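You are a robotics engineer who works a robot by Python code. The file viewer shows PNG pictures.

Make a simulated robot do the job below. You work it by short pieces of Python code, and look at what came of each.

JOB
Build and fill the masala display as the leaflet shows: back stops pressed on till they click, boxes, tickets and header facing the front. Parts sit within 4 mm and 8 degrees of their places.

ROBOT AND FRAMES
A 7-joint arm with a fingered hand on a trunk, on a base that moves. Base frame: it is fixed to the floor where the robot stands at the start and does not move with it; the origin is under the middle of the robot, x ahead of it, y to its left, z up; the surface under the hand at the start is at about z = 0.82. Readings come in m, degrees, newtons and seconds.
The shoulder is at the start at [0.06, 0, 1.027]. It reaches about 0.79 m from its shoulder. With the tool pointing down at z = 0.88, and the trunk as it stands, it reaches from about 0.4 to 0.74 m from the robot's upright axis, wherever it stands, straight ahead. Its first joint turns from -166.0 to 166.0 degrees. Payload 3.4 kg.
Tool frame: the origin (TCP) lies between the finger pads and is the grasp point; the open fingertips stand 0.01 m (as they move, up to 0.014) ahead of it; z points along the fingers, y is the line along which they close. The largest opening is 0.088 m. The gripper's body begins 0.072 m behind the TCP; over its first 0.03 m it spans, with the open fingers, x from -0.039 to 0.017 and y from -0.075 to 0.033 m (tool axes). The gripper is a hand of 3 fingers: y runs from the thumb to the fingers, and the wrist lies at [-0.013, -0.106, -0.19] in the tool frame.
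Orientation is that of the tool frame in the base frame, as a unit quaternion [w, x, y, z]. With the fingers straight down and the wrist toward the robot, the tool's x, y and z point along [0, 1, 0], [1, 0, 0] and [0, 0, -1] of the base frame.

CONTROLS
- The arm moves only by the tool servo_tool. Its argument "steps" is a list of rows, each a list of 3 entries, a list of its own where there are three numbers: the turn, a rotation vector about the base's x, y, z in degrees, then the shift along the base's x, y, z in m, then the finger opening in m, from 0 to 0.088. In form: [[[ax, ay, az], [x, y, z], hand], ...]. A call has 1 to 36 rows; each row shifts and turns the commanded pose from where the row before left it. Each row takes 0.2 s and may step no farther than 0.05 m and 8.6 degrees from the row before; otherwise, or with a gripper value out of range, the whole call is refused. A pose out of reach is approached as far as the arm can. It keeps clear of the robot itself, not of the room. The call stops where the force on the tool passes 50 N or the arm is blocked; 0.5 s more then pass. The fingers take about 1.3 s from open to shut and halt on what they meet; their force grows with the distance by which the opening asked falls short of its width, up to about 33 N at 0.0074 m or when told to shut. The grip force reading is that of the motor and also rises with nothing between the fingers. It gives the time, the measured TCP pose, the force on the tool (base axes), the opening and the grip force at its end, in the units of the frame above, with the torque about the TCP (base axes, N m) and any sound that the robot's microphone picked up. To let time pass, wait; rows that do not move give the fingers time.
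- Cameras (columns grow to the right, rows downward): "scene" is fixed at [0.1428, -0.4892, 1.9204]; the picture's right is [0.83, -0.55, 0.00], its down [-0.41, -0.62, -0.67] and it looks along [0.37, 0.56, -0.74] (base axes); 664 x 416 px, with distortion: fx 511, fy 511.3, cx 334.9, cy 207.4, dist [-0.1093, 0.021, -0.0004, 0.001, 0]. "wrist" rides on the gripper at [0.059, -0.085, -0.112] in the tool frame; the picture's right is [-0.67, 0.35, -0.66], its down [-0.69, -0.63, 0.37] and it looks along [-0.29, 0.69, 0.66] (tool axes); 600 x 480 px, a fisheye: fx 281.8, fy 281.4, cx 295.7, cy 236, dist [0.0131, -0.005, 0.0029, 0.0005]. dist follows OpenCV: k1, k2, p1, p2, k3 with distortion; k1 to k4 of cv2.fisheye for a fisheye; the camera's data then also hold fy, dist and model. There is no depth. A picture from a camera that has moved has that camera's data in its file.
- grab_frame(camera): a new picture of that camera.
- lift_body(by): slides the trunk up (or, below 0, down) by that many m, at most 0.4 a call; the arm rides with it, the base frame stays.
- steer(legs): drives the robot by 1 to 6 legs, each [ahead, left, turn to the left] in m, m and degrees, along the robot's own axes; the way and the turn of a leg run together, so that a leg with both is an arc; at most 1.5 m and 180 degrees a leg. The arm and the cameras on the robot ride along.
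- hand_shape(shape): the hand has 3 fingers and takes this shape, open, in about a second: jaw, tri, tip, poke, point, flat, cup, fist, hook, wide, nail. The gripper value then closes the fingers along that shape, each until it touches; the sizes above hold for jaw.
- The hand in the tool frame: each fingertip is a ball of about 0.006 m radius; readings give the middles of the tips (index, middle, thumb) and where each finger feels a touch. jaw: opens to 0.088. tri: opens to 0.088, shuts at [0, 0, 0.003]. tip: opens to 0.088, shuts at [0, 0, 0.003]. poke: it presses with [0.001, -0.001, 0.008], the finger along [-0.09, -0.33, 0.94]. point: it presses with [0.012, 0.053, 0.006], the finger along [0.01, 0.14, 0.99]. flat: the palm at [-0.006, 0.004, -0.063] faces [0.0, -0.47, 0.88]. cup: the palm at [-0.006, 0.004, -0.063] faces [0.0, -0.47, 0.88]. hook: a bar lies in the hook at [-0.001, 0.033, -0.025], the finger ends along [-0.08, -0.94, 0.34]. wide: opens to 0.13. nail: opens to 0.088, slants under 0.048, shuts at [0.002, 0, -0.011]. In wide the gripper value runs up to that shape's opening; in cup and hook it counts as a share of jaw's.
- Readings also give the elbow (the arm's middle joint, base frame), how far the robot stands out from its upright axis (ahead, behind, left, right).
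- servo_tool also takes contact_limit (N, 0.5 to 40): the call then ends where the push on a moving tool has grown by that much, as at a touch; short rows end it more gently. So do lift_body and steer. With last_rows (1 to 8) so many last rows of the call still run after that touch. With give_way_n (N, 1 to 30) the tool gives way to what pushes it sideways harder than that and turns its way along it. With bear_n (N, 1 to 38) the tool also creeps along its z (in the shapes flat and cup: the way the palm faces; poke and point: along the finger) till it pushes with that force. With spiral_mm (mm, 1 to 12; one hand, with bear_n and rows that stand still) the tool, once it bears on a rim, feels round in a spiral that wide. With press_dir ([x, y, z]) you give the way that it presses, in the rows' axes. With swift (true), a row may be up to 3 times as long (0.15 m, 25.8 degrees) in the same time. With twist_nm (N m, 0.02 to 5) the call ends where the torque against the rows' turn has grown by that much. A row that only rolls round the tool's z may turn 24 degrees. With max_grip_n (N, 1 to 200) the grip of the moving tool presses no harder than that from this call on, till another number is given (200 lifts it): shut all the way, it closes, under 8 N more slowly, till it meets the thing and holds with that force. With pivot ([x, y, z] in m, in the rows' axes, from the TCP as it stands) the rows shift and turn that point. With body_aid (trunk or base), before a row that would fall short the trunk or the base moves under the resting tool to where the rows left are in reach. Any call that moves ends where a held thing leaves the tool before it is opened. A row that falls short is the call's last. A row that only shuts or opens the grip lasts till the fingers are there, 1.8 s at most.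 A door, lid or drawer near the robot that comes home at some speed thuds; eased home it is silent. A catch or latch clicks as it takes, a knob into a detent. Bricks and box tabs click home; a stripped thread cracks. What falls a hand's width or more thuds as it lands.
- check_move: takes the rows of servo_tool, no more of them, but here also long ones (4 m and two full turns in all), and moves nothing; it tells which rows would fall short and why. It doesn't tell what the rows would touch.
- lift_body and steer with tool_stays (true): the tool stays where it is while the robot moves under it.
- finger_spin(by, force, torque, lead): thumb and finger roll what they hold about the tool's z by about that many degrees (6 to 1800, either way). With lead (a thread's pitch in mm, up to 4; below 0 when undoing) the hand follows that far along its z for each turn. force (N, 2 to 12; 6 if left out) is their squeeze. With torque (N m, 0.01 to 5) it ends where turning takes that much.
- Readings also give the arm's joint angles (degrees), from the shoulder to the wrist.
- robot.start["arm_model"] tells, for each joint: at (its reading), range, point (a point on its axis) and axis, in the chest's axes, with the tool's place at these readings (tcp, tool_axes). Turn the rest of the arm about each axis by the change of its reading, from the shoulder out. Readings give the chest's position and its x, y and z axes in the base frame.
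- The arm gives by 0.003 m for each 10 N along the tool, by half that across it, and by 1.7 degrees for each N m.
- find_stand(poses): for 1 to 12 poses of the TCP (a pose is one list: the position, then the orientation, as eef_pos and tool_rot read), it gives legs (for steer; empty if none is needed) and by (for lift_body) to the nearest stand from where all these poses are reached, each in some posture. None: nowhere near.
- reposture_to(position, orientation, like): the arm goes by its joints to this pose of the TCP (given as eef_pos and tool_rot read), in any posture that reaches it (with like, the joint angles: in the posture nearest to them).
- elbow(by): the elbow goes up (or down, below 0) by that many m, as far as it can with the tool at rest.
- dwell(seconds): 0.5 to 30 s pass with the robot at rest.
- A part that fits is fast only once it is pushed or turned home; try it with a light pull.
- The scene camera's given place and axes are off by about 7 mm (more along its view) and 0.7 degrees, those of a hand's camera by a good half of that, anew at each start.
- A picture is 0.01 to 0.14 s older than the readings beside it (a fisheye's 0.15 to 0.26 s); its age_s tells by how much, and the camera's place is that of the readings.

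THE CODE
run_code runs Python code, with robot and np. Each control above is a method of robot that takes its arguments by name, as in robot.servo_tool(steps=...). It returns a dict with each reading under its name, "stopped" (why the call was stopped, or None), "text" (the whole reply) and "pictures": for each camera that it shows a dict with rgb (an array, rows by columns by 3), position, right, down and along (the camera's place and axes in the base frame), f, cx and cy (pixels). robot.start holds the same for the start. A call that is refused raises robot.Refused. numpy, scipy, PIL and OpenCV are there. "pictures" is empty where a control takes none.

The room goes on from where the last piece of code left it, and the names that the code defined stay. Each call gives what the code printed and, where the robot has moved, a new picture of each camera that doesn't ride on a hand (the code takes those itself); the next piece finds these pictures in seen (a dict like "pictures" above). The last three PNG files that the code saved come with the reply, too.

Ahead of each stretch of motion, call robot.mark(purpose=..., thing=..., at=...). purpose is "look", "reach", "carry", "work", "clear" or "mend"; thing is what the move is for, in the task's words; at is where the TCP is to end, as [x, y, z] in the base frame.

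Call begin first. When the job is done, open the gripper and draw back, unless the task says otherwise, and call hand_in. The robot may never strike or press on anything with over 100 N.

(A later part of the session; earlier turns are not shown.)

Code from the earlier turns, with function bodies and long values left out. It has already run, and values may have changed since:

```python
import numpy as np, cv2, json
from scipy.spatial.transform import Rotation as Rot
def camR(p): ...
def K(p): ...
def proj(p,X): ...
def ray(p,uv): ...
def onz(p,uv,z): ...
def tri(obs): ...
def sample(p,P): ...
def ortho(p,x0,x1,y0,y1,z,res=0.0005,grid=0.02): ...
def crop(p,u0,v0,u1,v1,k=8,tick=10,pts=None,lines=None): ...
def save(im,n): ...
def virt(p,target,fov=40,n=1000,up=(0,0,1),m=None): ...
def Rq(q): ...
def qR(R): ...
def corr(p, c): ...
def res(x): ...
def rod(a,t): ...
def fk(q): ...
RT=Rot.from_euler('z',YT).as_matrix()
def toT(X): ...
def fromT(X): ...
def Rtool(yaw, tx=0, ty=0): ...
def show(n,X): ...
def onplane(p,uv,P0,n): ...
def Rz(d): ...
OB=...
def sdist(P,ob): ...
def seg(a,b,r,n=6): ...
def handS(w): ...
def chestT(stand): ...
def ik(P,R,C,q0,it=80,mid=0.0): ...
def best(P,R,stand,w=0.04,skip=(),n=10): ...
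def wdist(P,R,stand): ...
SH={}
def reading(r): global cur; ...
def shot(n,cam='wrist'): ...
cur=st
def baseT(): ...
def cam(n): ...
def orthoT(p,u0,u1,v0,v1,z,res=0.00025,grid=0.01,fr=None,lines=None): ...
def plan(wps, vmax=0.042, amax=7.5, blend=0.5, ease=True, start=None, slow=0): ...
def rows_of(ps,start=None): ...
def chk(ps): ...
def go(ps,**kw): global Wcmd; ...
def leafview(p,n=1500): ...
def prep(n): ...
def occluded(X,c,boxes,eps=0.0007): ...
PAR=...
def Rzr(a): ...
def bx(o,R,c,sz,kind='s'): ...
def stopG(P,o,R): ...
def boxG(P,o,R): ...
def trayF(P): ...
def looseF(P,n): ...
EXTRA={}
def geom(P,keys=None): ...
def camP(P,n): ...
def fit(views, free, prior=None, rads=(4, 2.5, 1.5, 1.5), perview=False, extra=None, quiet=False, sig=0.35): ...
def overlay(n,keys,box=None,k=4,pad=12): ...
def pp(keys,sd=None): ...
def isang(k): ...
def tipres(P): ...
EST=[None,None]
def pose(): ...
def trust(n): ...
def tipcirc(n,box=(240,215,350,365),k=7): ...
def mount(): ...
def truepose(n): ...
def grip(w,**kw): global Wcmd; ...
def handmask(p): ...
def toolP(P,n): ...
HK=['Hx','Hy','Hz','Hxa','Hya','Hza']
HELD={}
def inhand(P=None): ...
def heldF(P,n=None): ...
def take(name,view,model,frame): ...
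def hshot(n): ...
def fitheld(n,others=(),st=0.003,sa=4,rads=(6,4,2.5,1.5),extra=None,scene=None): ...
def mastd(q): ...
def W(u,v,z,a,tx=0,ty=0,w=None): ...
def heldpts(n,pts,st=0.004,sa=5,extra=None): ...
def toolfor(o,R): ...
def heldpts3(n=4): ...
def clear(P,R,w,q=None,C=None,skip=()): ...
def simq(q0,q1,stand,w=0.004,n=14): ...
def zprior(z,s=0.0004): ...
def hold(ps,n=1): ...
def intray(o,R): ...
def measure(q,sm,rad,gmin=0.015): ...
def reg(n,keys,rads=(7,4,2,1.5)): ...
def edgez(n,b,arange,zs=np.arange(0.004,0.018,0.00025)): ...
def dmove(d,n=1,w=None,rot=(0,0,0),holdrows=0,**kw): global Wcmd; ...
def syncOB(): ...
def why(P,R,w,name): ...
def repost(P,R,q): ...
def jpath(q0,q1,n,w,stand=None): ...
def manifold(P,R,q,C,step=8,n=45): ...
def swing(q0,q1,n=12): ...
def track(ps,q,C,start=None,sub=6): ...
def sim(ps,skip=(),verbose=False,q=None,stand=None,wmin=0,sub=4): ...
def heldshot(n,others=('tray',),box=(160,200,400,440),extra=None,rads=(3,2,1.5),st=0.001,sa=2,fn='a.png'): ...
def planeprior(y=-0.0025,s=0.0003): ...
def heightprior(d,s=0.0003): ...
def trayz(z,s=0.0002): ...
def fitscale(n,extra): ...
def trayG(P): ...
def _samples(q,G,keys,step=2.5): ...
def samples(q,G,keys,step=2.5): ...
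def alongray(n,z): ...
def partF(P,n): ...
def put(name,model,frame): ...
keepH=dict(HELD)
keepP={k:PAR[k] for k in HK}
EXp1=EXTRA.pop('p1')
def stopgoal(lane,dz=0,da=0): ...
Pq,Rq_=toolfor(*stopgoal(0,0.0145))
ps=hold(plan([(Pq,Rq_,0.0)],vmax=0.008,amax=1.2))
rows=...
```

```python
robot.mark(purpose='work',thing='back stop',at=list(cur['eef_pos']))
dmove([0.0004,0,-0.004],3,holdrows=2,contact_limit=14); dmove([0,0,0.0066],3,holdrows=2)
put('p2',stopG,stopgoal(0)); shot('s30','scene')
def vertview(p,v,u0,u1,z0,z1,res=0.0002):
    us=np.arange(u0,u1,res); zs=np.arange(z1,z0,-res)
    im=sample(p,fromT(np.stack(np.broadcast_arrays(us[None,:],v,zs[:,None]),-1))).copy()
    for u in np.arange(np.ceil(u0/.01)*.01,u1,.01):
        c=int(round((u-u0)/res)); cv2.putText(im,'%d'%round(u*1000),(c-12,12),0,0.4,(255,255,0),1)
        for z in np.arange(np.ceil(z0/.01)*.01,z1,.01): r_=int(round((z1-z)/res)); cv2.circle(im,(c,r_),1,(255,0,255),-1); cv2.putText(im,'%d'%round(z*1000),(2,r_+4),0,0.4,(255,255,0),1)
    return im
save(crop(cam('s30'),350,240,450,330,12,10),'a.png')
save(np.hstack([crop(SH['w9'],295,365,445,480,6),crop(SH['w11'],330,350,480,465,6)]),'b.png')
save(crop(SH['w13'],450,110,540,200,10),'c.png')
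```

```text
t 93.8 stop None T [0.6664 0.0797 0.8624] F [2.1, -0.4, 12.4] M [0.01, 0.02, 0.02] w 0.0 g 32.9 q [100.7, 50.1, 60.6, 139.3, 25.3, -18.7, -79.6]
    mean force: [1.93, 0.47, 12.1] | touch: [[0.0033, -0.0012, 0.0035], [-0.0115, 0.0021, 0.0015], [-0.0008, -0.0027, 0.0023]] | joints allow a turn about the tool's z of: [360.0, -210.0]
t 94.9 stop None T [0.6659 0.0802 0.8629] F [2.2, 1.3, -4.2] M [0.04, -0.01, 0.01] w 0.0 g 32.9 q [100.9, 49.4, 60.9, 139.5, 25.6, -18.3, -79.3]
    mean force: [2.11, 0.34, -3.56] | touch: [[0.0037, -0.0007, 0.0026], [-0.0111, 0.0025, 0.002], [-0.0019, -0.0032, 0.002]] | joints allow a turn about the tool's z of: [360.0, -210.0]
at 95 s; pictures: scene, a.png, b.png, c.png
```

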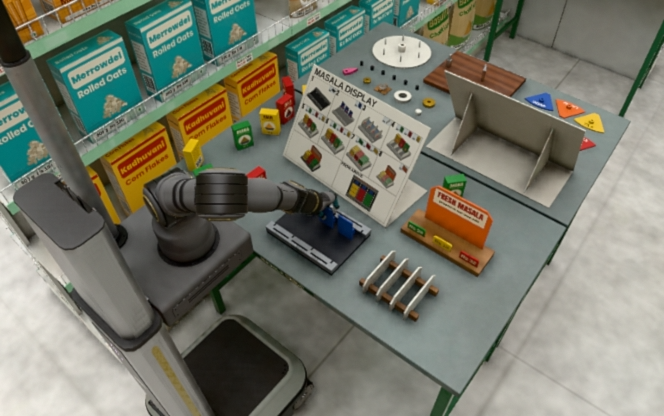

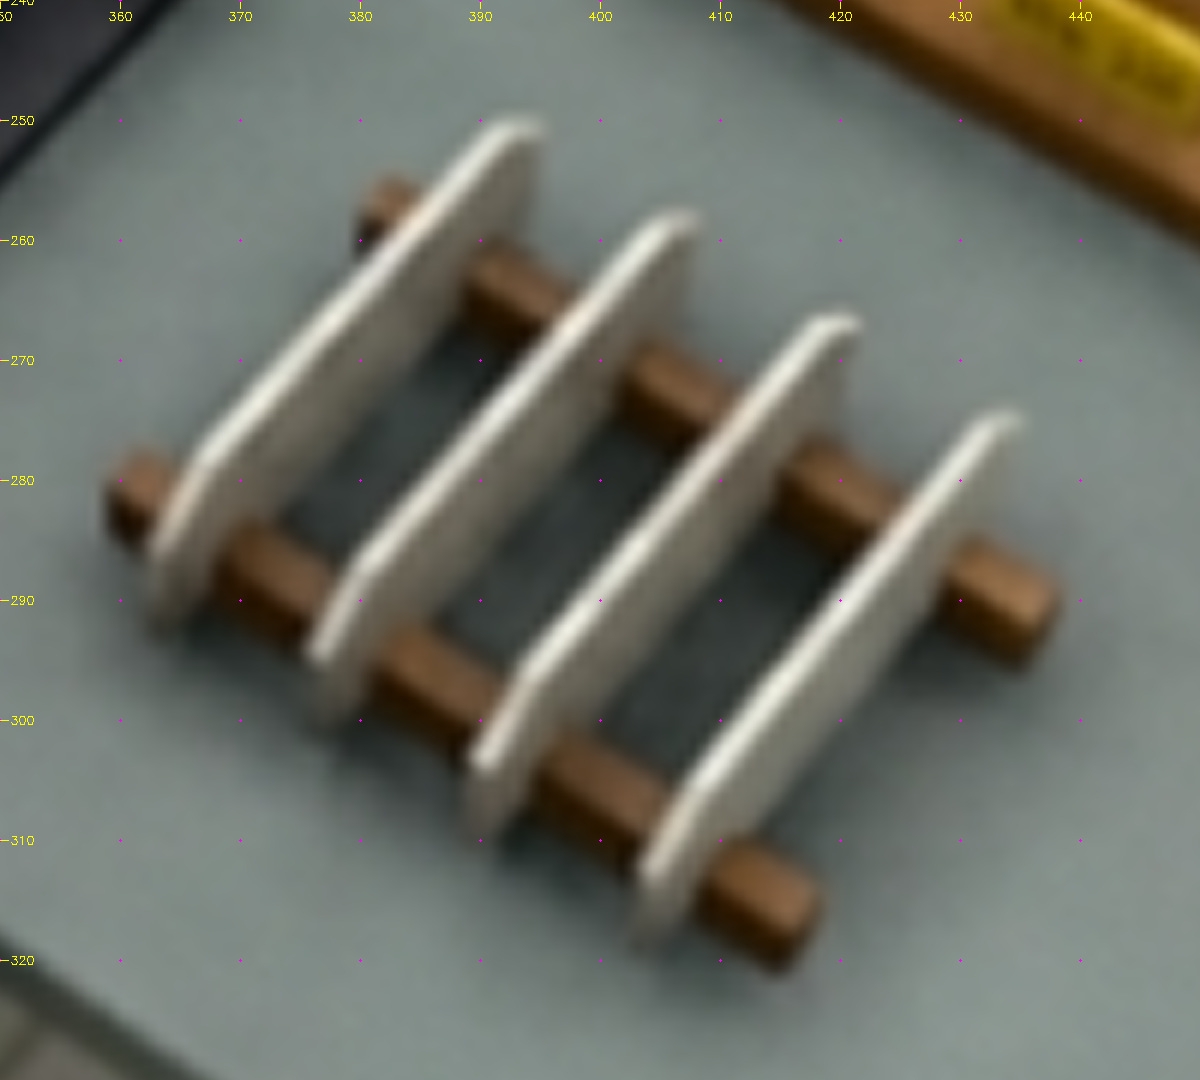

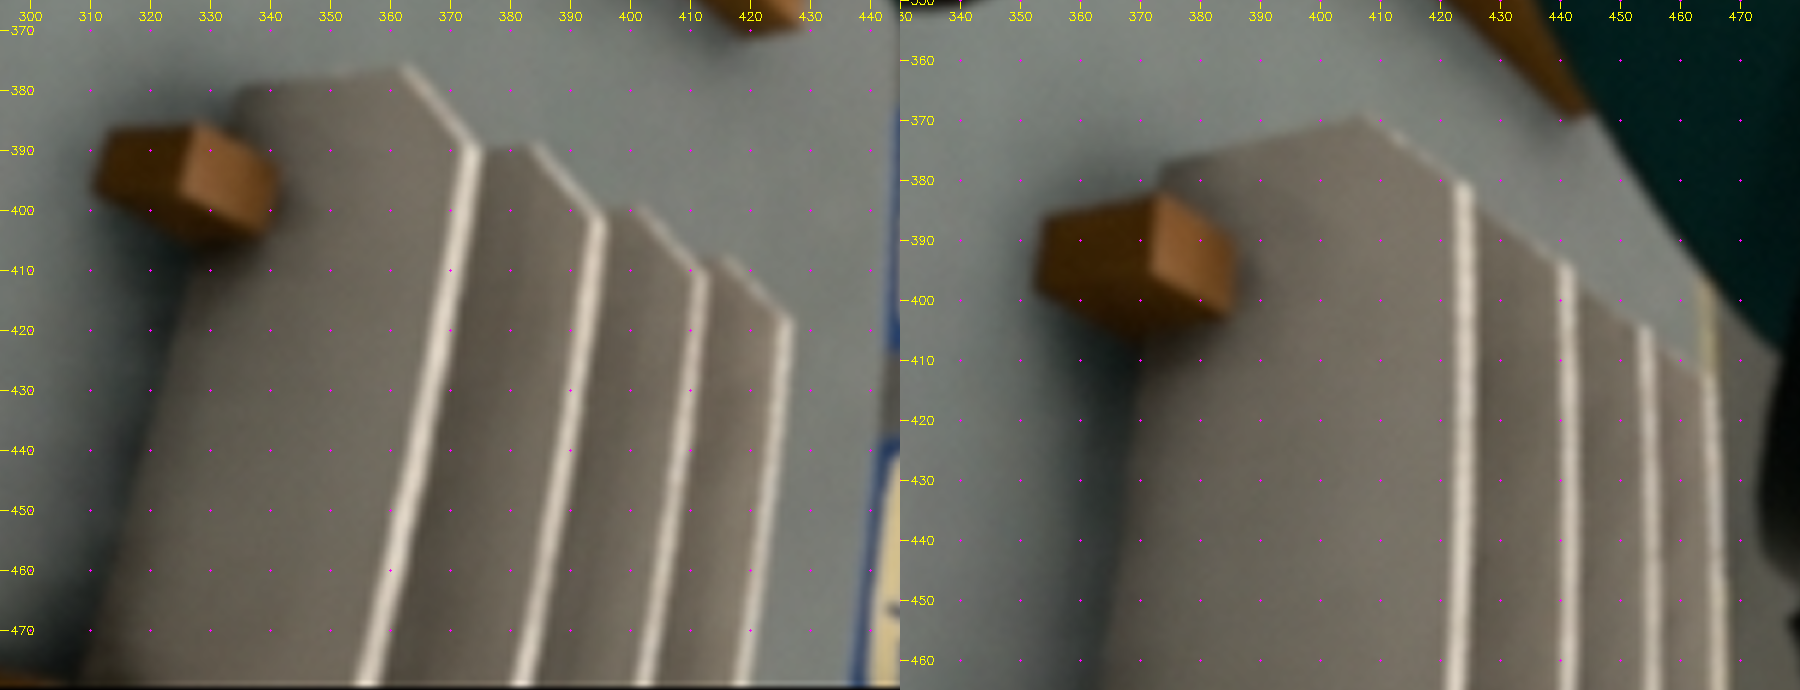

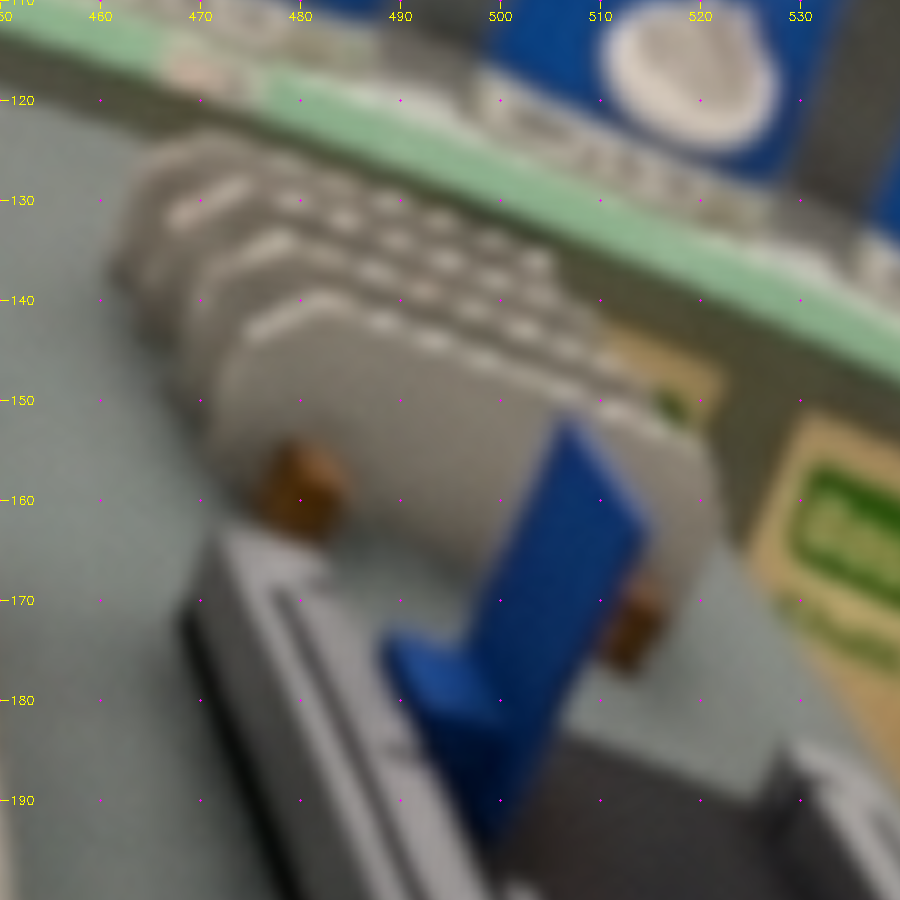

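```python
q9=camP(PAR,'w9'); qs=camP(PAR,'s30')
for n,a_,b_ in [('top back',(373.7,390),(391.3,250.5)),('cham back',(362.5,376),(395,251)),('d2 top back',(394.7,402),(404.3,258.2)),('d3',(411.5,410.5),(418,266.6)),('d4',(426,418.5),(431.7,275))]:
    X,e=tri([(q9,a_),(qs,b_)]); show(n,X); print(e)
X=tri([(q9,(373.7,390)),(qs,(391.3,250.5))])[0]
for n,uv in [('top front',(367,278.5)),('d4 top front',(407.8,306))]: show(n,onz(qs,uv,X[2]))
show('bottom back',onz(q9,(334,380),PAR['tz'])); show('bottom front',onz(qs,(363.7,292.7),PAR['tz']))
show('block top',tri([(q9,(328,385.5)),(qs,(383,254.7))])[0])
def prismG(o,R,poly,th):
    g=[]; poly=np.array(poly); cen=poly.mean(0)
    for a,b in zip(poly,np.roll(poly,-1,0)):
        d=b-a; L=np.linalg.norm(d); d=d/L; nrm=np.array([d[1],-d[0]]); m=(a+b)/2
        if nrm@(m-cen)<0: nrm=-nrm; d=-d
        ey=np.r_[0,d]; ez=np.r_[0,nrm]; Rl=np.stack([np.cross(ey,ez),ey,ez],1)
        g.append((o+R@np.r_[0,m-nrm*0.0001],R@Rl,np.array([th/2,L/2,0.0001]),'p'))
        g.append((o+R@np.r_[0,m-nrm*0.006],R@Rl,np.array([th/2,L/2,0.006]),'o'))
    return g
def chamG(o,R,L,H,cy,cz,th):
    return [bx(o,R,(0,0,(H-cz)/2),(th,L,H-cz),'o'),bx(o,R,(0,0,H/2),(th,L-2*cy,H),'o')]+prismG(o,R,[(-L/2,0),(L/2,0),(L/2,H-cz),(L/2-cy,H),(-L/2+cy,H),(-L/2,H-cz)],th)
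def divG(P,o,R): return chamG(o,R,P['dL'],P['dH'],P['dcy'],P['dcz'],P['dt'])
```

```text
top back [0.6806 0.0793 0.8751] T [ 0.6723 -0.132   0.8751]
[array([ 0.2, -0.3]), array([-0.1,  0.1])]
cham back [0.697  0.0824 0.8578] T [ 0.6889 -0.134   0.8578]
[array([-0.1,  0.1]), array([ 0., -0.])]
d2 top back [0.6926 0.042  0.8755] T [ 0.6724 -0.1712  0.8755]
[array([ 0.4, -0.5]), array([-0.1,  0.2])]
d3 [0.7058 0.0039 0.8745] T [ 0.6734 -0.2115  0.8745]
[array([ 0.2, -0.2]), array([-0.1,  0.1])]
d4 [ 0.7175 -0.0343  0.875 ] T [ 0.6729 -0.2514  0.875 ]
[array([ 0.2, -0.3]), array([-0.1,  0.1])]
top front [0.581  0.0453 0.8751] T [ 0.5672 -0.1339  0.8751]
d4 top front [ 0.6155 -0.0693  0.8751] T [ 0.5651 -0.2537  0.8751]
bottom back [0.697  0.0815 0.8209] T [ 0.6886 -0.1349  0.8209]
bottom front [0.5723 0.0433 0.8209] T [ 0.5583 -0.1332  0.8209]
block top [0.6731 0.1002 0.839 ] T [ 0.6716 -0.1098  0.839 ]
at 95 s; pictures: none, as the robot has not moved
```

```python
PAR.update(dL=0.135,dH=0.054,dcy=0.015,dcz=0.017,dt=0.0036)
DIV=['D1','D2','D3','D4']
for i,n in enumerate(DIV): PAR[n+'u'],PAR[n+'v'],PAR[n+'a']=0.6203,-0.133-0.04*i,np.radians(-89.5); EXTRA[n]=(lambda P,n=n: divG(P,*looseF(P,n)))
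def rackG(P):
    o,R=fromT([0.6203,-0.193,P['tz']]),RT
    return [bx(o,R,(s*0.045,0,0.009),(0.0135,0.166,0.018),'o') for s in (-1,1)]
EXTRA['rack']=rackG
fr=[n+k for n in DIV for k in 'uva']+['dL','dH','dcy','dcz']
V={n:DIV for n in ('w9','w10','w11','s30','w3','w1')}
for n in ('w9','w10','w11'): prep(n)
sd=fit(V,fr,{k:(PAR[k],np.radians(1.5) if isang(k) else 0.003) for k in fr},rads=(3,2,1.5,1.5)); pp(fr,sd)
save(np.hstack([overlay('w9',DIV,(295,365,445,480),6),overlay('w11',DIV,(330,350,480,465),6)]),'b.png'); save(overlay('s30',DIV,(350,240,450,330),12),'a.png')
for n in DIV: o,R=looseF(PAR,n); OB[n]=(o+[0,0,0.027],R,np.array([0.002,0.068,0.027]))
EST[0]=None; P0,R0=pose(); Wcmd=0.03
for ya in (-90,90):
  for i in (0,3):
    v=PAR[DIV[i]+'v']; vt=0.076+0.0987*(1 if i==0 else -1)
    ps=plan([(P0+[0,0,0.07],R0,0.03),W(0.62,v,0.93,ya,7),W(0.62,v,0.852,ya,7)]); print(ya,i); q1=sim(ps,skip=(DIV[i],))
    ps=plan([W(0.62,v,0.95,ya,7),W(0.63,vt,0.95,ya,7),W(0.63,vt,0.862,ya,7)],start=W(0.62,v,0.852,ya,7)[:2]); q2=sim(ps,q=q1,skip=(DIV[i],))
```

```text
[('w9', 280, 0.44), ('w10', 283, 0.34), ('w11', 294, 0.4), ('s30', 180, 0.34), ('w3', 70, 0.7), ('w1', 114, 1.0)]
D1u=620.20(0.60)  D1v=-131.59(0.25)  D1a=-90.31(0.38)  D2u=620.33(0.70)  D2v=-172.23(0.42)  D2a=-89.94(0.67)  D3u=620.26(0.77)  D3v=-212.62(0.44)  D3a=-89.78(0.72)  D4u=618.95(0.83)  D4v=-252.68(0.45)  D4a=-90.32(0.76)  dL=133.66(1.18)  dH=54.18(0.15)  dcy=16.57(0.79)  dcz=16.27(0.60)
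-90 0
sim rows 16 err 0.0002 q [ 83.  51.  45. 116.  65. -57. -50.] mast 0.114 lim j4 5 dq 10 min|q6| 8 min|q2| 24 clear [(0.003, 'D2'), (0.01, 'p2'), (0.02, 'table'), (0.024, 'p1')]
sim rows 14 err 0.0002 q [ 40.  46.  54. 134.  95. -81. -13.] mast 0.114 lim j4 9 dq 9 min|q6| 54 min|q2| 23 clear [(0.009, 'D2'), (0.02, 'p3'), (0.02, 'tray'), (0.03, 'table')]
-90 3
sim rows 16 err 0.0002 q [ 79.  57.  34.  90.  74. -42. -69.] mast 0.114 lim j4 5 dq 10 min|q6| 6 min|q2| 26 clear [(0.004, 'D3'), (0.01, 'p2'), (0.02, 'table'), (0.025, 'p1')]
sim rows 12 err 0.0002 q [ 67.  40.  43. 129.  75. -61. -35.] mast 0.114 lim j4 16 dq 8 min|q6| 42 min|q2| 23 clear [(0.009, 'D3'), (0.019, 'p1'), (0.019, 'tray'), (0.03, 'table')]
90 0
sim rows 19 err 0.0023 q [  65.   93.   45.   14.  -20.  113. -143.] mast 0.114 lim j6 1 dq 14 min|q6| 0 min|q2| 31 clear [(0.005, 'D2'), (0.01, 'p2'), (0.02, 'table'), (0.024, 'p1')]
sim rows 14 err 0.0005 q [  80.   54.   53.  117.   -5.   51. -117.] mast 0.114 lim j6 1 dq 20 min|q6| 51 min|q2| 43 clear [(0.01, 'D2'), (0.019, 'p3'), (0.019, 'tray'), (0.03, 'table')]
90 3
sim rows 19 err 0.0796 q [  67.   93.   42.    5.  -23.  109. -150.] mast 0.114 lim j6 1 dq 25 min|q6| 1 min|q2| 32 clear [(0.002, 'D3'), (0.01, 'p2'), (0.02, 'table'), (0.025, 'p1')]
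sim rows 12 err 0.0785 q [  71.   61.   29.   76.    3.   82. -139.] mast 0.114 lim j6 1 dq 24 min|q6| 82 min|q2| 52 clear [(0.009, 'D3'), (0.016, 'p1'), (0.02, 'tray'), (0.03, 'table')]
at 95 s; pictures: b.png, a.png
```

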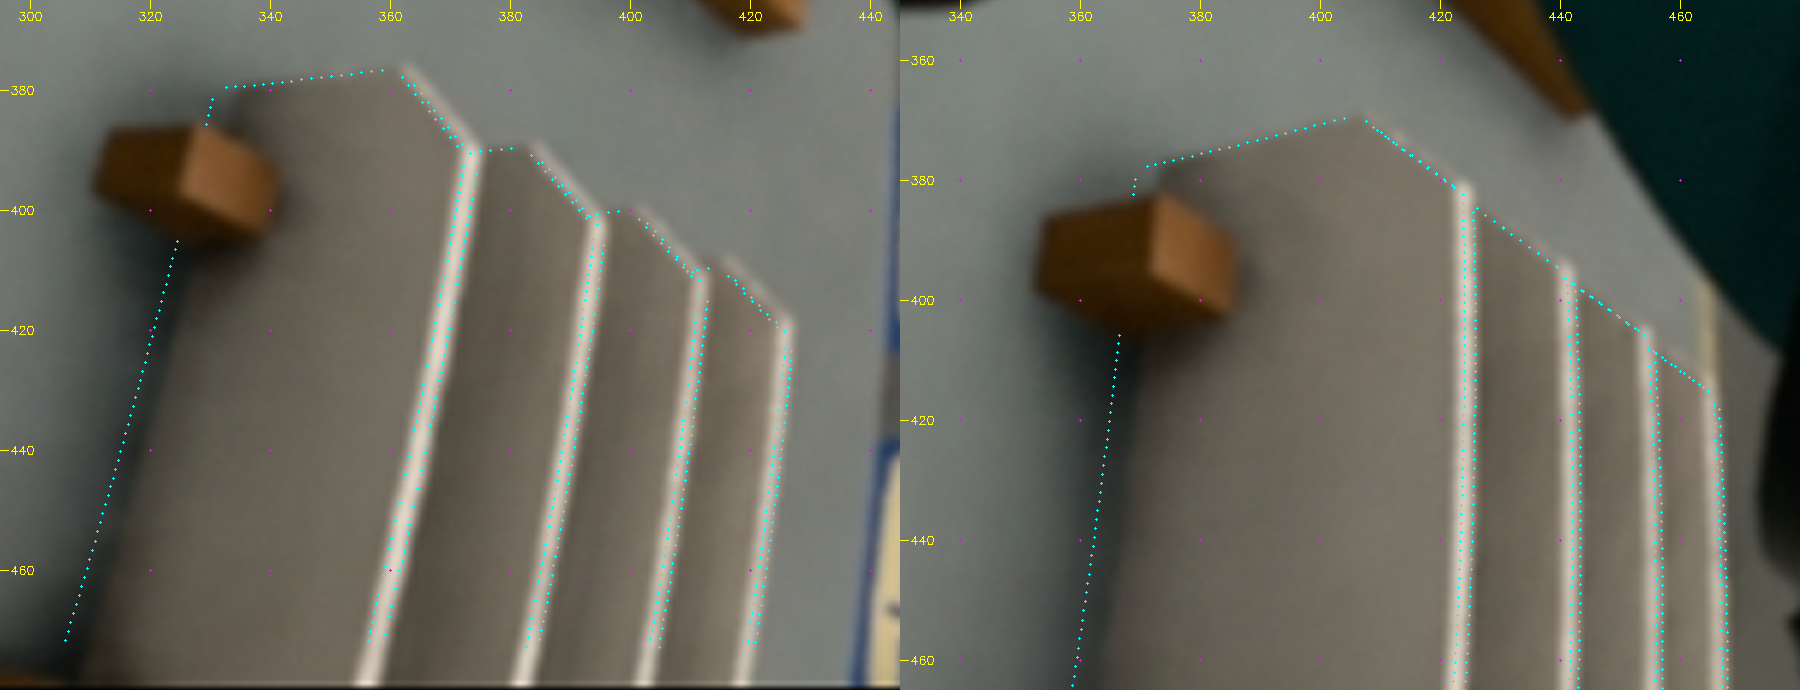

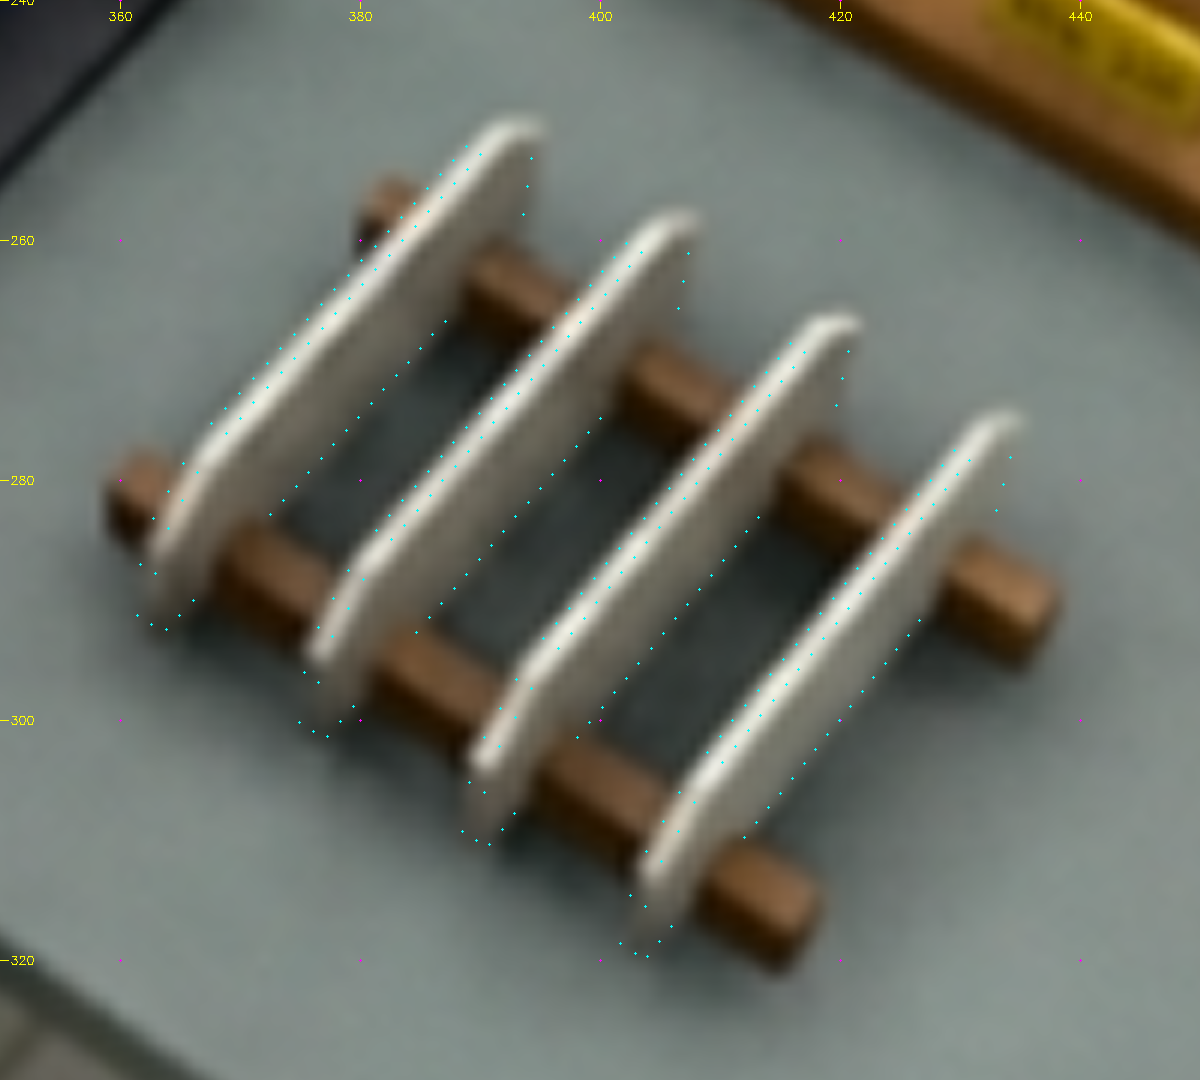

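```python
PAR['dz']=0.0045; PAR['dH']=0.0498; PAR['dL']=0.135
def divF(P,n): return fromT([P[n+'u'],P[n+'v'],P['tz']+P['dz']]),RT@Rzr(P[n+'a'])@Rot.from_rotvec([0,P[n+'Ya'],0]).as_matrix()
for n in DIV: PAR[n+'Ya']=0.; EXTRA[n]=(lambda P,n=n: divG(P,*divF(P,n)))
fr=[n+k for n in DIV for k in 'uva']+['dL','dH','dcy','dcz','dz']
sd=fit({n:DIV for n in ('w9','w10','w11','s30')},fr,{k:(PAR[k],np.radians(1.0) if isang(k) else 0.003) for k in fr},rads=(2,1.5,1.5)); pp(fr,sd)
def divgrasp(n,dz=0):
    o,R=divF(PAR,n); Rg=Rtool(np.degrees(PAR[n+'a'])-3,6); return o+[0,0,0.032+dz]+R[:,0]*0.003,Rg
Pg,Rg=divgrasp('D4',0.045)
EST[0]=None; P0,R0=pose(); Wcmd=0.032
ps=hold(plan([(P0+[0,0,0.062],R0,0.032),W(0.665,-0.06,0.955,-35,2),(Pg+[0,0,0.03],Rtool(-85,6),0.032),(Pg,Rg,0.032)],slow=1)); sim(ps)
robot.mark(purpose='clear',thing='back stop',at=list(P0+[0,0,0.062]))
go([(P0,R0,0.032)]); robot.mark(purpose='reach',thing='divider',at=list(divgrasp('D4')[0]))
go(ps); shot('w31'); shot('s31','scene')
save(overlay('w31',DIV+['tray'],(0,0,600,480),2),'a.png')
```

```text
[('w9', 290, 0.38), ('w10', 286, 0.29), ('w11', 306, 0.25), ('s30', 184, 0.4)]
D1u=620.08(0.98)  D1v=-132.80(0.26)  D1a=-89.94(0.29)  D2u=620.24(1.03)  D2v=-173.17(0.39)  D2a=-89.97(0.53)  D3u=620.04(1.09)  D3v=-213.60(0.41)  D3a=-89.98(0.56)  D4u=618.86(1.14)  D4v=-253.88(0.46)  D4a=-90.48(0.66)  dL=134.78(1.93)  dH=49.64(0.19)  dcy=16.64(0.78)  dcz=16.11(0.58)  dz=3.98(0.23)
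sim rows 17 err 0.0002 q [ 11.  67. -62.  89.  56.  22.  11.] mast 0.114 lim j4 6 dq 23 min|q6| 0 min|q2| 16 clear [(0.011, 'p2'), (0.02, 'D4'), (0.023, 'D3'), (0.029, 'railB')]
t 97.2 stop None T [0.6649 0.0803 0.8636] F [0.1, -0.3, 0.3] M [0.0, -0.01, 0.0] w 0.0326 g 0.1 q [100.9, 49.5, 60.8, 139.5, 25.5, -18.4, -79.4]
    mean force: [0.6, 0.33, 0.16] | joints allow a turn about the tool's z of: [360.0, -210.0]
   off aim mm [-0.9  0.1  0.7] deg [0. 0. 0.]
t 100.8 stop None T [ 0.6192 -0.2584  0.9041] F [0.1, -1.0, -1.1] M [0.01, 0.0, -0.02] w 0.0327 g 0.0 q [13.0, 65.3, -60.0, 88.0, 51.1, 21.7, 13.4]
    joints allow a turn about the tool's z of: [70.0, -120.0]
   off aim mm [ 0.4 -1.5  2.2] deg [ 0.32 -0.1   0.34]
at 101 s; pictures: scene, a.png
```

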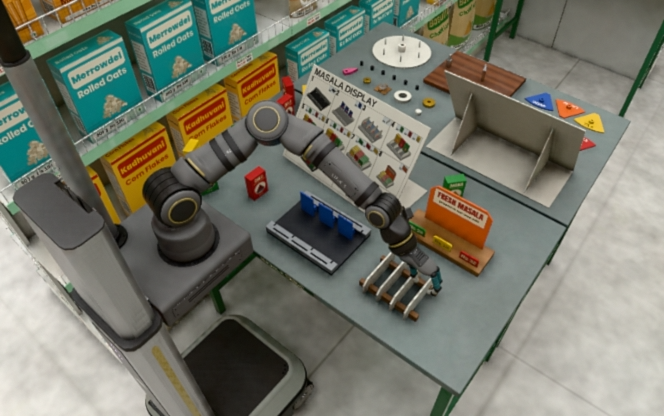

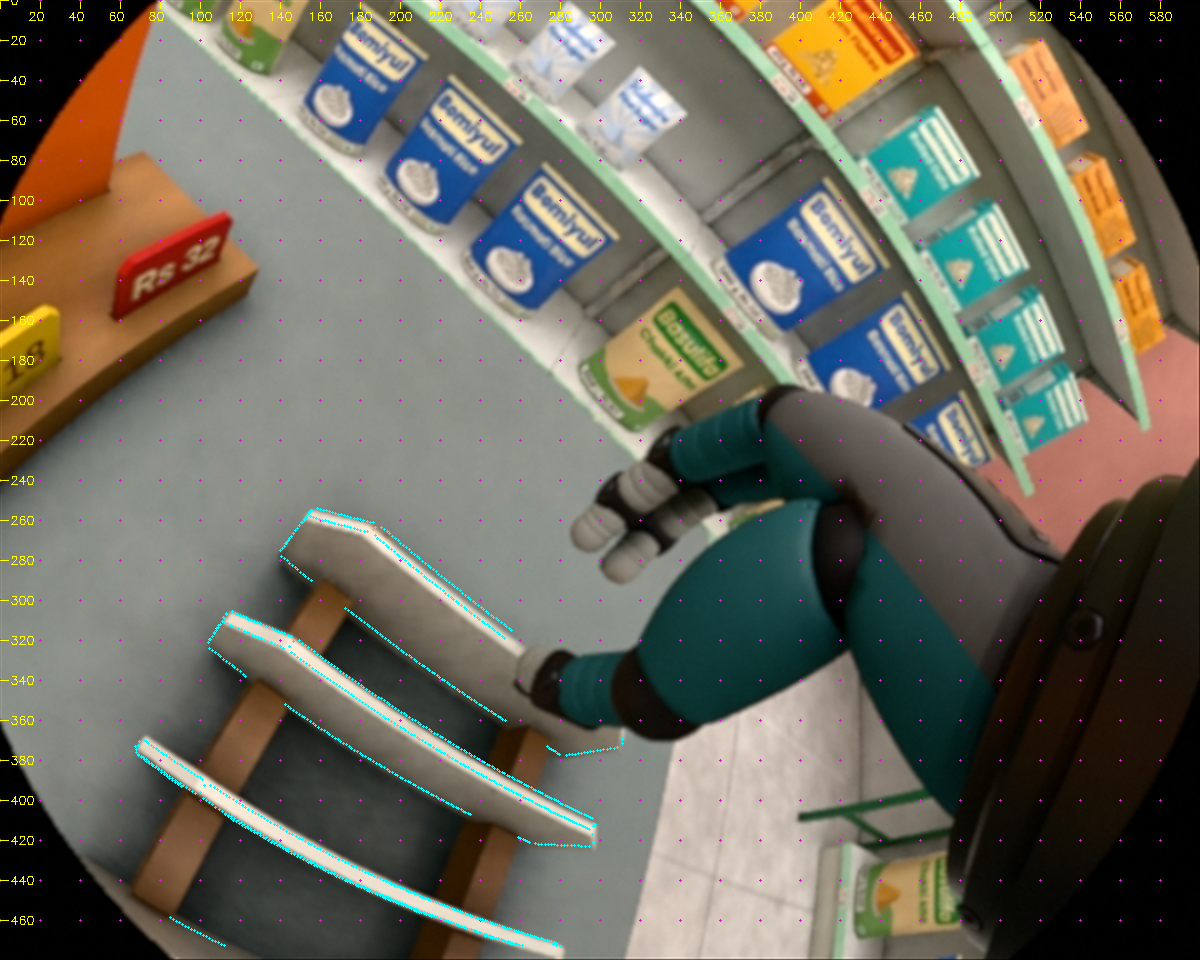

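```python
def prismG(o,R,poly,th):
    g=[]; poly=np.array(poly); cen=poly.mean(0)
    for a,b in zip(poly,np.roll(poly,-1,0)):
        d=b-a; L=np.linalg.norm(d); d=d/L; nrm=np.array([d[1],-d[0]]); m=(a+b)/2
        if nrm@(m-cen)<0: nrm=-nrm; d=-d
        ey=np.r_[0,d]; ez=np.r_[0,nrm]; Rl=np.stack([np.cross(ey,ez),ey,ez],1)
        g.append((o+R@np.r_[0,m-nrm*0.0001],R@Rl,np.array([th/2,L/2,0.0001]),'p',1 if (nrm[1]>0.9 and BRIGHT[0]) else 0))
        g.append((o+R@np.r_[0,m-nrm*0.006],R@Rl,np.array([th/2,L/2,0.006]),'o'))
    return g
BRIGHT=[True]
fr=[n+k for n in DIV for k in ('u','v','a','Ya')]+['dL','dH','dcy','dcz','dz','dt']
V={n:DIV+['tray'] for n in ('w9','w10','w11','s30')}; V['w31']=DIV
for n in ('w9','w10','w11'): cv2.fillPoly(prep(n)['mask'],[np.array([(216,294),(310,232),(350,268),(282,343)])],1)
ex={k:EXTRA.pop(k) for k in ('p1','p2','p3')}
sd=fit(V,fr,{k:(PAR[k],np.radians(1.0) if isang(k) else 0.003) for k in fr},rads=(4,2,1.5,1.5),perview=True); pp(fr,sd); pp(['w31_%d'%i for i in range(6)]); EXTRA.update(ex)
save(overlay('w31',DIV,(50,235,330,480),4),'a.png')
trust('w31'); Pg,Rg=divgrasp('D4'); o,R=divF(PAR,'D4'); print('TCP in divider frame',(pose()[0]-o)@R*1000)
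for n in DIV: o,R=divF(PAR,n); OB[n]=(o+[0,0,0.025],R,np.array([0.002,0.068,0.025]))
q1=sim(plan([(Pg,Rg,0.032)]),skip=('D4',))
for vt in (0.175,-0.0225):
    ps=plan([(Pg+[0,0,0.1],Rg,0),W(0.63,vt,0.955,-93,6),W(0.63,vt,0.862,-93,6)],start=(Pg,Rg)); q2=sim(ps,q=q1,skip=('D4',),verbose=vt>0)
```

```text
[('w9', 1000, 0.11), ('w10', 887, 0.13), ('w11', 921, 0.14), ('s30', 377, 0.32), ('w31', 687, 0.15)]
D1u=620.53(0.35)  D1v=-133.63(0.25)  D1a=-90.03(0.22)  D1Ya=-0.49(0.32)  D2u=620.29(0.45)  D2v=-173.67(0.26)  D2a=-90.62(0.12)  D2Ya=-0.55(0.23)  D3u=619.64(0.43)  D3v=-212.95(0.24)  D3a=-90.61(0.13)  D3Ya=-0.19(0.18)  D4u=619.37(0.41)  D4v=-252.54(0.29)  D4a=-90.58(0.17)  D4Ya=-0.46(0.25)  dL=134.31(0.57)  dH=49.41(0.21)  dcy=14.91(0.33)  dcz=15.72(0.35)  dz=3.58(0.21)  dt=4.28(0.05)
w31_0=0.00  w31_1=-0.01  w31_2=0.06  w31_3=-0.04  w31_4=0.11  w31_5=0.57
TCP in divider frame [ 5.4982 -0.3003 80.3526]
sim rows 2 err 0.0001 q [ 15.  70. -56.  88.  54.  16.  14.] mast 0.114 lim j2 48 dq 3 min|q6| 16 min|q2| 67 clear [(0.009, 'D3'), (0.025, 'table'), (0.043, 'D2')]
[ 0.619 -0.256  0.879] [ 14.  67. -58.  89.  53.  18.  14.] 0.0001 [(0.015, 'D3'), (0.047, 'table')]
[ 0.619 -0.255  0.918] [ 11.  64. -62.  90.  50.  22.  14.] 0.0002 [(0.042, 'D3'), (0.072, 'D2')]
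[ 0.62  -0.246  0.949] [  8.  60. -66.  92.  49.  25.  14.] 0.0002 [(0.069, 'D3'), (0.089, 'D2')]
[ 0.62  -0.213  0.956] [ -0.  57. -69. 100.  48.  24.  15.] 0.0 [(0.072, 'D3'), (0.078, 'D2')]
[ 0.621 -0.173  0.956] [-10.  56. -72. 108.  47.  23.  17.] 0.0 [(0.072, 'D2'), (0.078, 'D1')]
[ 0.622 -0.133  0.956] [-20.  55. -76. 115.  47.  23.  20.] 0.0 [(0.072, 'D1'), (0.078, 'D2')]
[ 0.623 -0.093  0.956] [-30.  56. -80. 122.  46.  24.  24.] 0.0 [(0.078, 'D1'), (0.093, 'p1')]
[ 0.624 -0.053  0.956] [-40.  59. -83. 127.  46.  26.  29.] 0.0 [(0.067, 'p1'), (0.1, 'D1')]
[ 0.625 -0.013  0.956] [-51.  62. -86. 131.  46.  30.  34.] 0.0 [(0.057, 'p1'), (0.079, 'p2')]
[0.626 0.027 0.956] [-61.  65. -89. 134.  45.  35.  40.] 0.0 [(0.056, 'p1'), (0.058, 'p2')]
[0.627 0.067 0.955] [-70.  69. -90. 136.  44.  40.  47.] 0.0 [(0.053, 'p2'), (0.061, 'p1')]
[0.628 0.108 0.955] [-78.  73. -91. 136.  43.  46.  53.] 0.0 [(0.052, 'p2'), (0.056, 'p3')]
[0.629 0.147 0.954] [-86.  75. -91. 136.  42.  53.  59.] 0.0 [(0.053, 'p3'), (0.064, 'p2')]
[0.63  0.172 0.939] [-89.  77. -88. 135.  44.  55.  64.] 0.0002 [(0.04, 'p3'), (0.072, 'p2')]
[0.63  0.175 0.902] [-88.  79. -81. 134.  48.  51.  67.] 0.0 [(0.022, 'p3'), (0.059, 'p2')]
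[0.63  0.175 0.874] [-86.  81. -75. 133.  51.  49.  69.] 0.0001 [(0.021, 'p3'), (0.033, 'tray')]
[0.63  0.175 0.862] [-86.  81. -73. 132.  53.  47.  69.] 0.0 [(0.021, 'p3'), (0.021, 'tray')]
sim rows 17 err 0.0002 q [-86.  81. -73. 132.  53.  47.  69.] mast 0.065 lim j4 11 dq 10 min|q6| 17 min|q2| 55 clear [(0.015, 'D3'), (0.021, 'p3'), (0.021, 'tray'), (0.032, 'table')]
sim rows 12 err 0.0002 q [-38.  65. -66. 127.  55.  16.  35.] mast 0.114 lim j4 18 dq 10 min|q6| 16 min|q2| 56 clear [(0.015, 'D3'), (0.018, 'p1'), (0.021, 'tray'), (0.032, 'table')]
at 101 s; pictures: a.png
```

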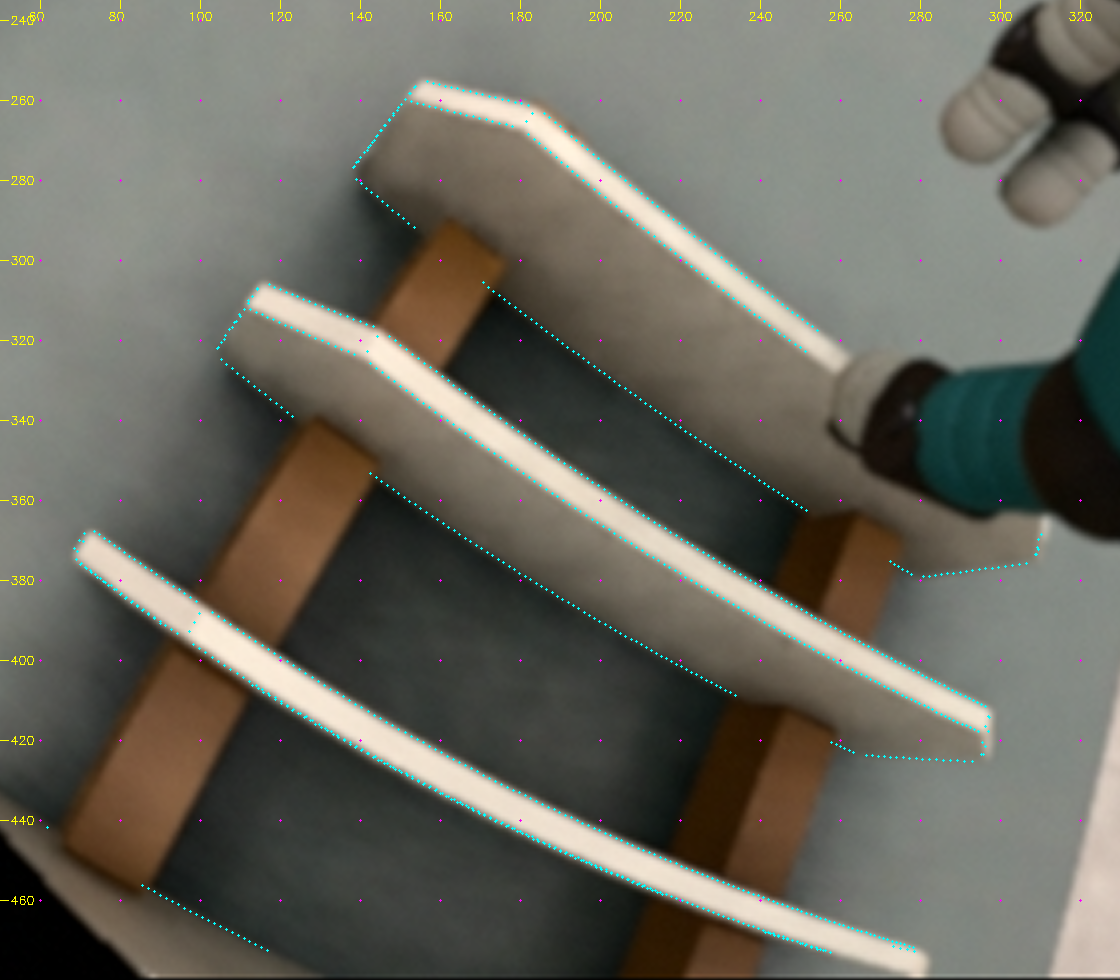

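```python
def pickdiv(n,tag):
    Pg,Rg=divgrasp(n); o,R=divF(PAR,n); rest=[d for d in DIV if d!=n]
    ps=plan([(Pg+[0,0,0.032],Rg,0.032),(Pg,Rg,0.032)],vmax=0.008,blend=0,ease=False)
    robot.mark(purpose='reach',thing='divider',at=list(Pg))
    go(hold(ps),contact_limit=2.5)
    if cur['stopped']: return False
    shot(tag+'a'); reg(tag+'a',DIV,rads=(5,3,2,1.5)); P,_=truepose(tag+'a'); d=(P-o)@R*1000; print('TCP in divider frame',d)
    save(overlay(tag+'a',DIV,(100,160,420,480),3),'b.png')
    if abs(d[0]-3)>3: return False
    grip(0.0); print(cur['fingertips']); hshot(tag+'b')
    if rest: reg(tag+'b',rest,rads=(5,3,2,1.5))
    else:
        for i in range(6): PAR[tag+'b_%d'%i]=PAR[tag+'a_%d'%i]
    EXTRA.pop(n); DIV.remove(n); take(n,tag+'b',divG,(o,R)); pp(HK)
    fitheld(tag+'b',rads=(6,4,2,1.5),st=0.002,sa=3); o_,R_=inhand(); print('TCP in held frame',(-o_)@R_*1000)
    save(overlay(tag+'b',['H'],(140,160,400,400),5),'a.png'); return True
pickdiv('D4','w32')
```

```text
t 103.2 stop None T [ 0.6209 -0.2557  0.8549] F [-0.3, 0.3, 0.5] M [-0.05, 0.01, 0.04] w 0.0327 g 0.1 q [14.0, 72.0, -57.2, 86.3, 55.4, 17.7, 14.1]
    joints allow a turn about the tool's z of: [60.0, -120.0]
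   off aim mm [ 1.6 -0.1 -1.6] deg [-0.05  0.41 -0.04]
[('w32a', 573, 0.65)]
w32a_0=0.30  w32a_1=0.47  w32a_2=-0.19  w32a_3=0.31  w32a_4=-0.76  w32a_5=0.56
TCP in divider frame [ 3.3404 -0.4403 31.2037]
t 105.5 stop None T [ 0.6209 -0.2555  0.8551] F [-0.3, -0.4, 0.4] M [0.02, 0.03, 0.02] w 0.0006 g 33.0 q [14.1, 71.9, -57.1, 86.3, 55.4, 17.6, 14.0]
    mean force: [-0.05, 0.06, -0.2] | touch: [[0.0055, 0.0009, 0.0018], [-0.0087, 0.0024, 0.0028], [0.0007, -0.0029, 0.002]] | joints allow a turn about the tool's z of: [60.0, -120.0]
[[0.0058, 0.0047, 0.0023], [-0.0093, 0.0049, 0.0028], [0.0005, -0.0064, 0.0]]
[('w32b', 572, 0.35)]
w32b_0=-0.05  w32b_1=-0.09  w32b_2=-0.47  w32b_3=0.17  w32b_4=-0.57  w32b_5=-1.21
Hx=0.42  Hy=-5.90  Hz=29.11  Hxa=0.00  Hya=0.00  Hza=0.00
[('w32b', 145, 0.1)]
Hx=-3.35(0.44)  Hy=-5.28(0.51)  Hz=28.91(1.02)  Hxa=1.23(0.58)  Hya=2.39(0.52)  Hza=-0.21(0.51)
held origin T [ 0.6156 -0.2529  0.8247] rot(T) [-90.76   1.93   1.23]
TCP in held frame [ 1.3759  3.9606 29.281 ]
at 106 s; pictures: scene, b.png, a.png
```

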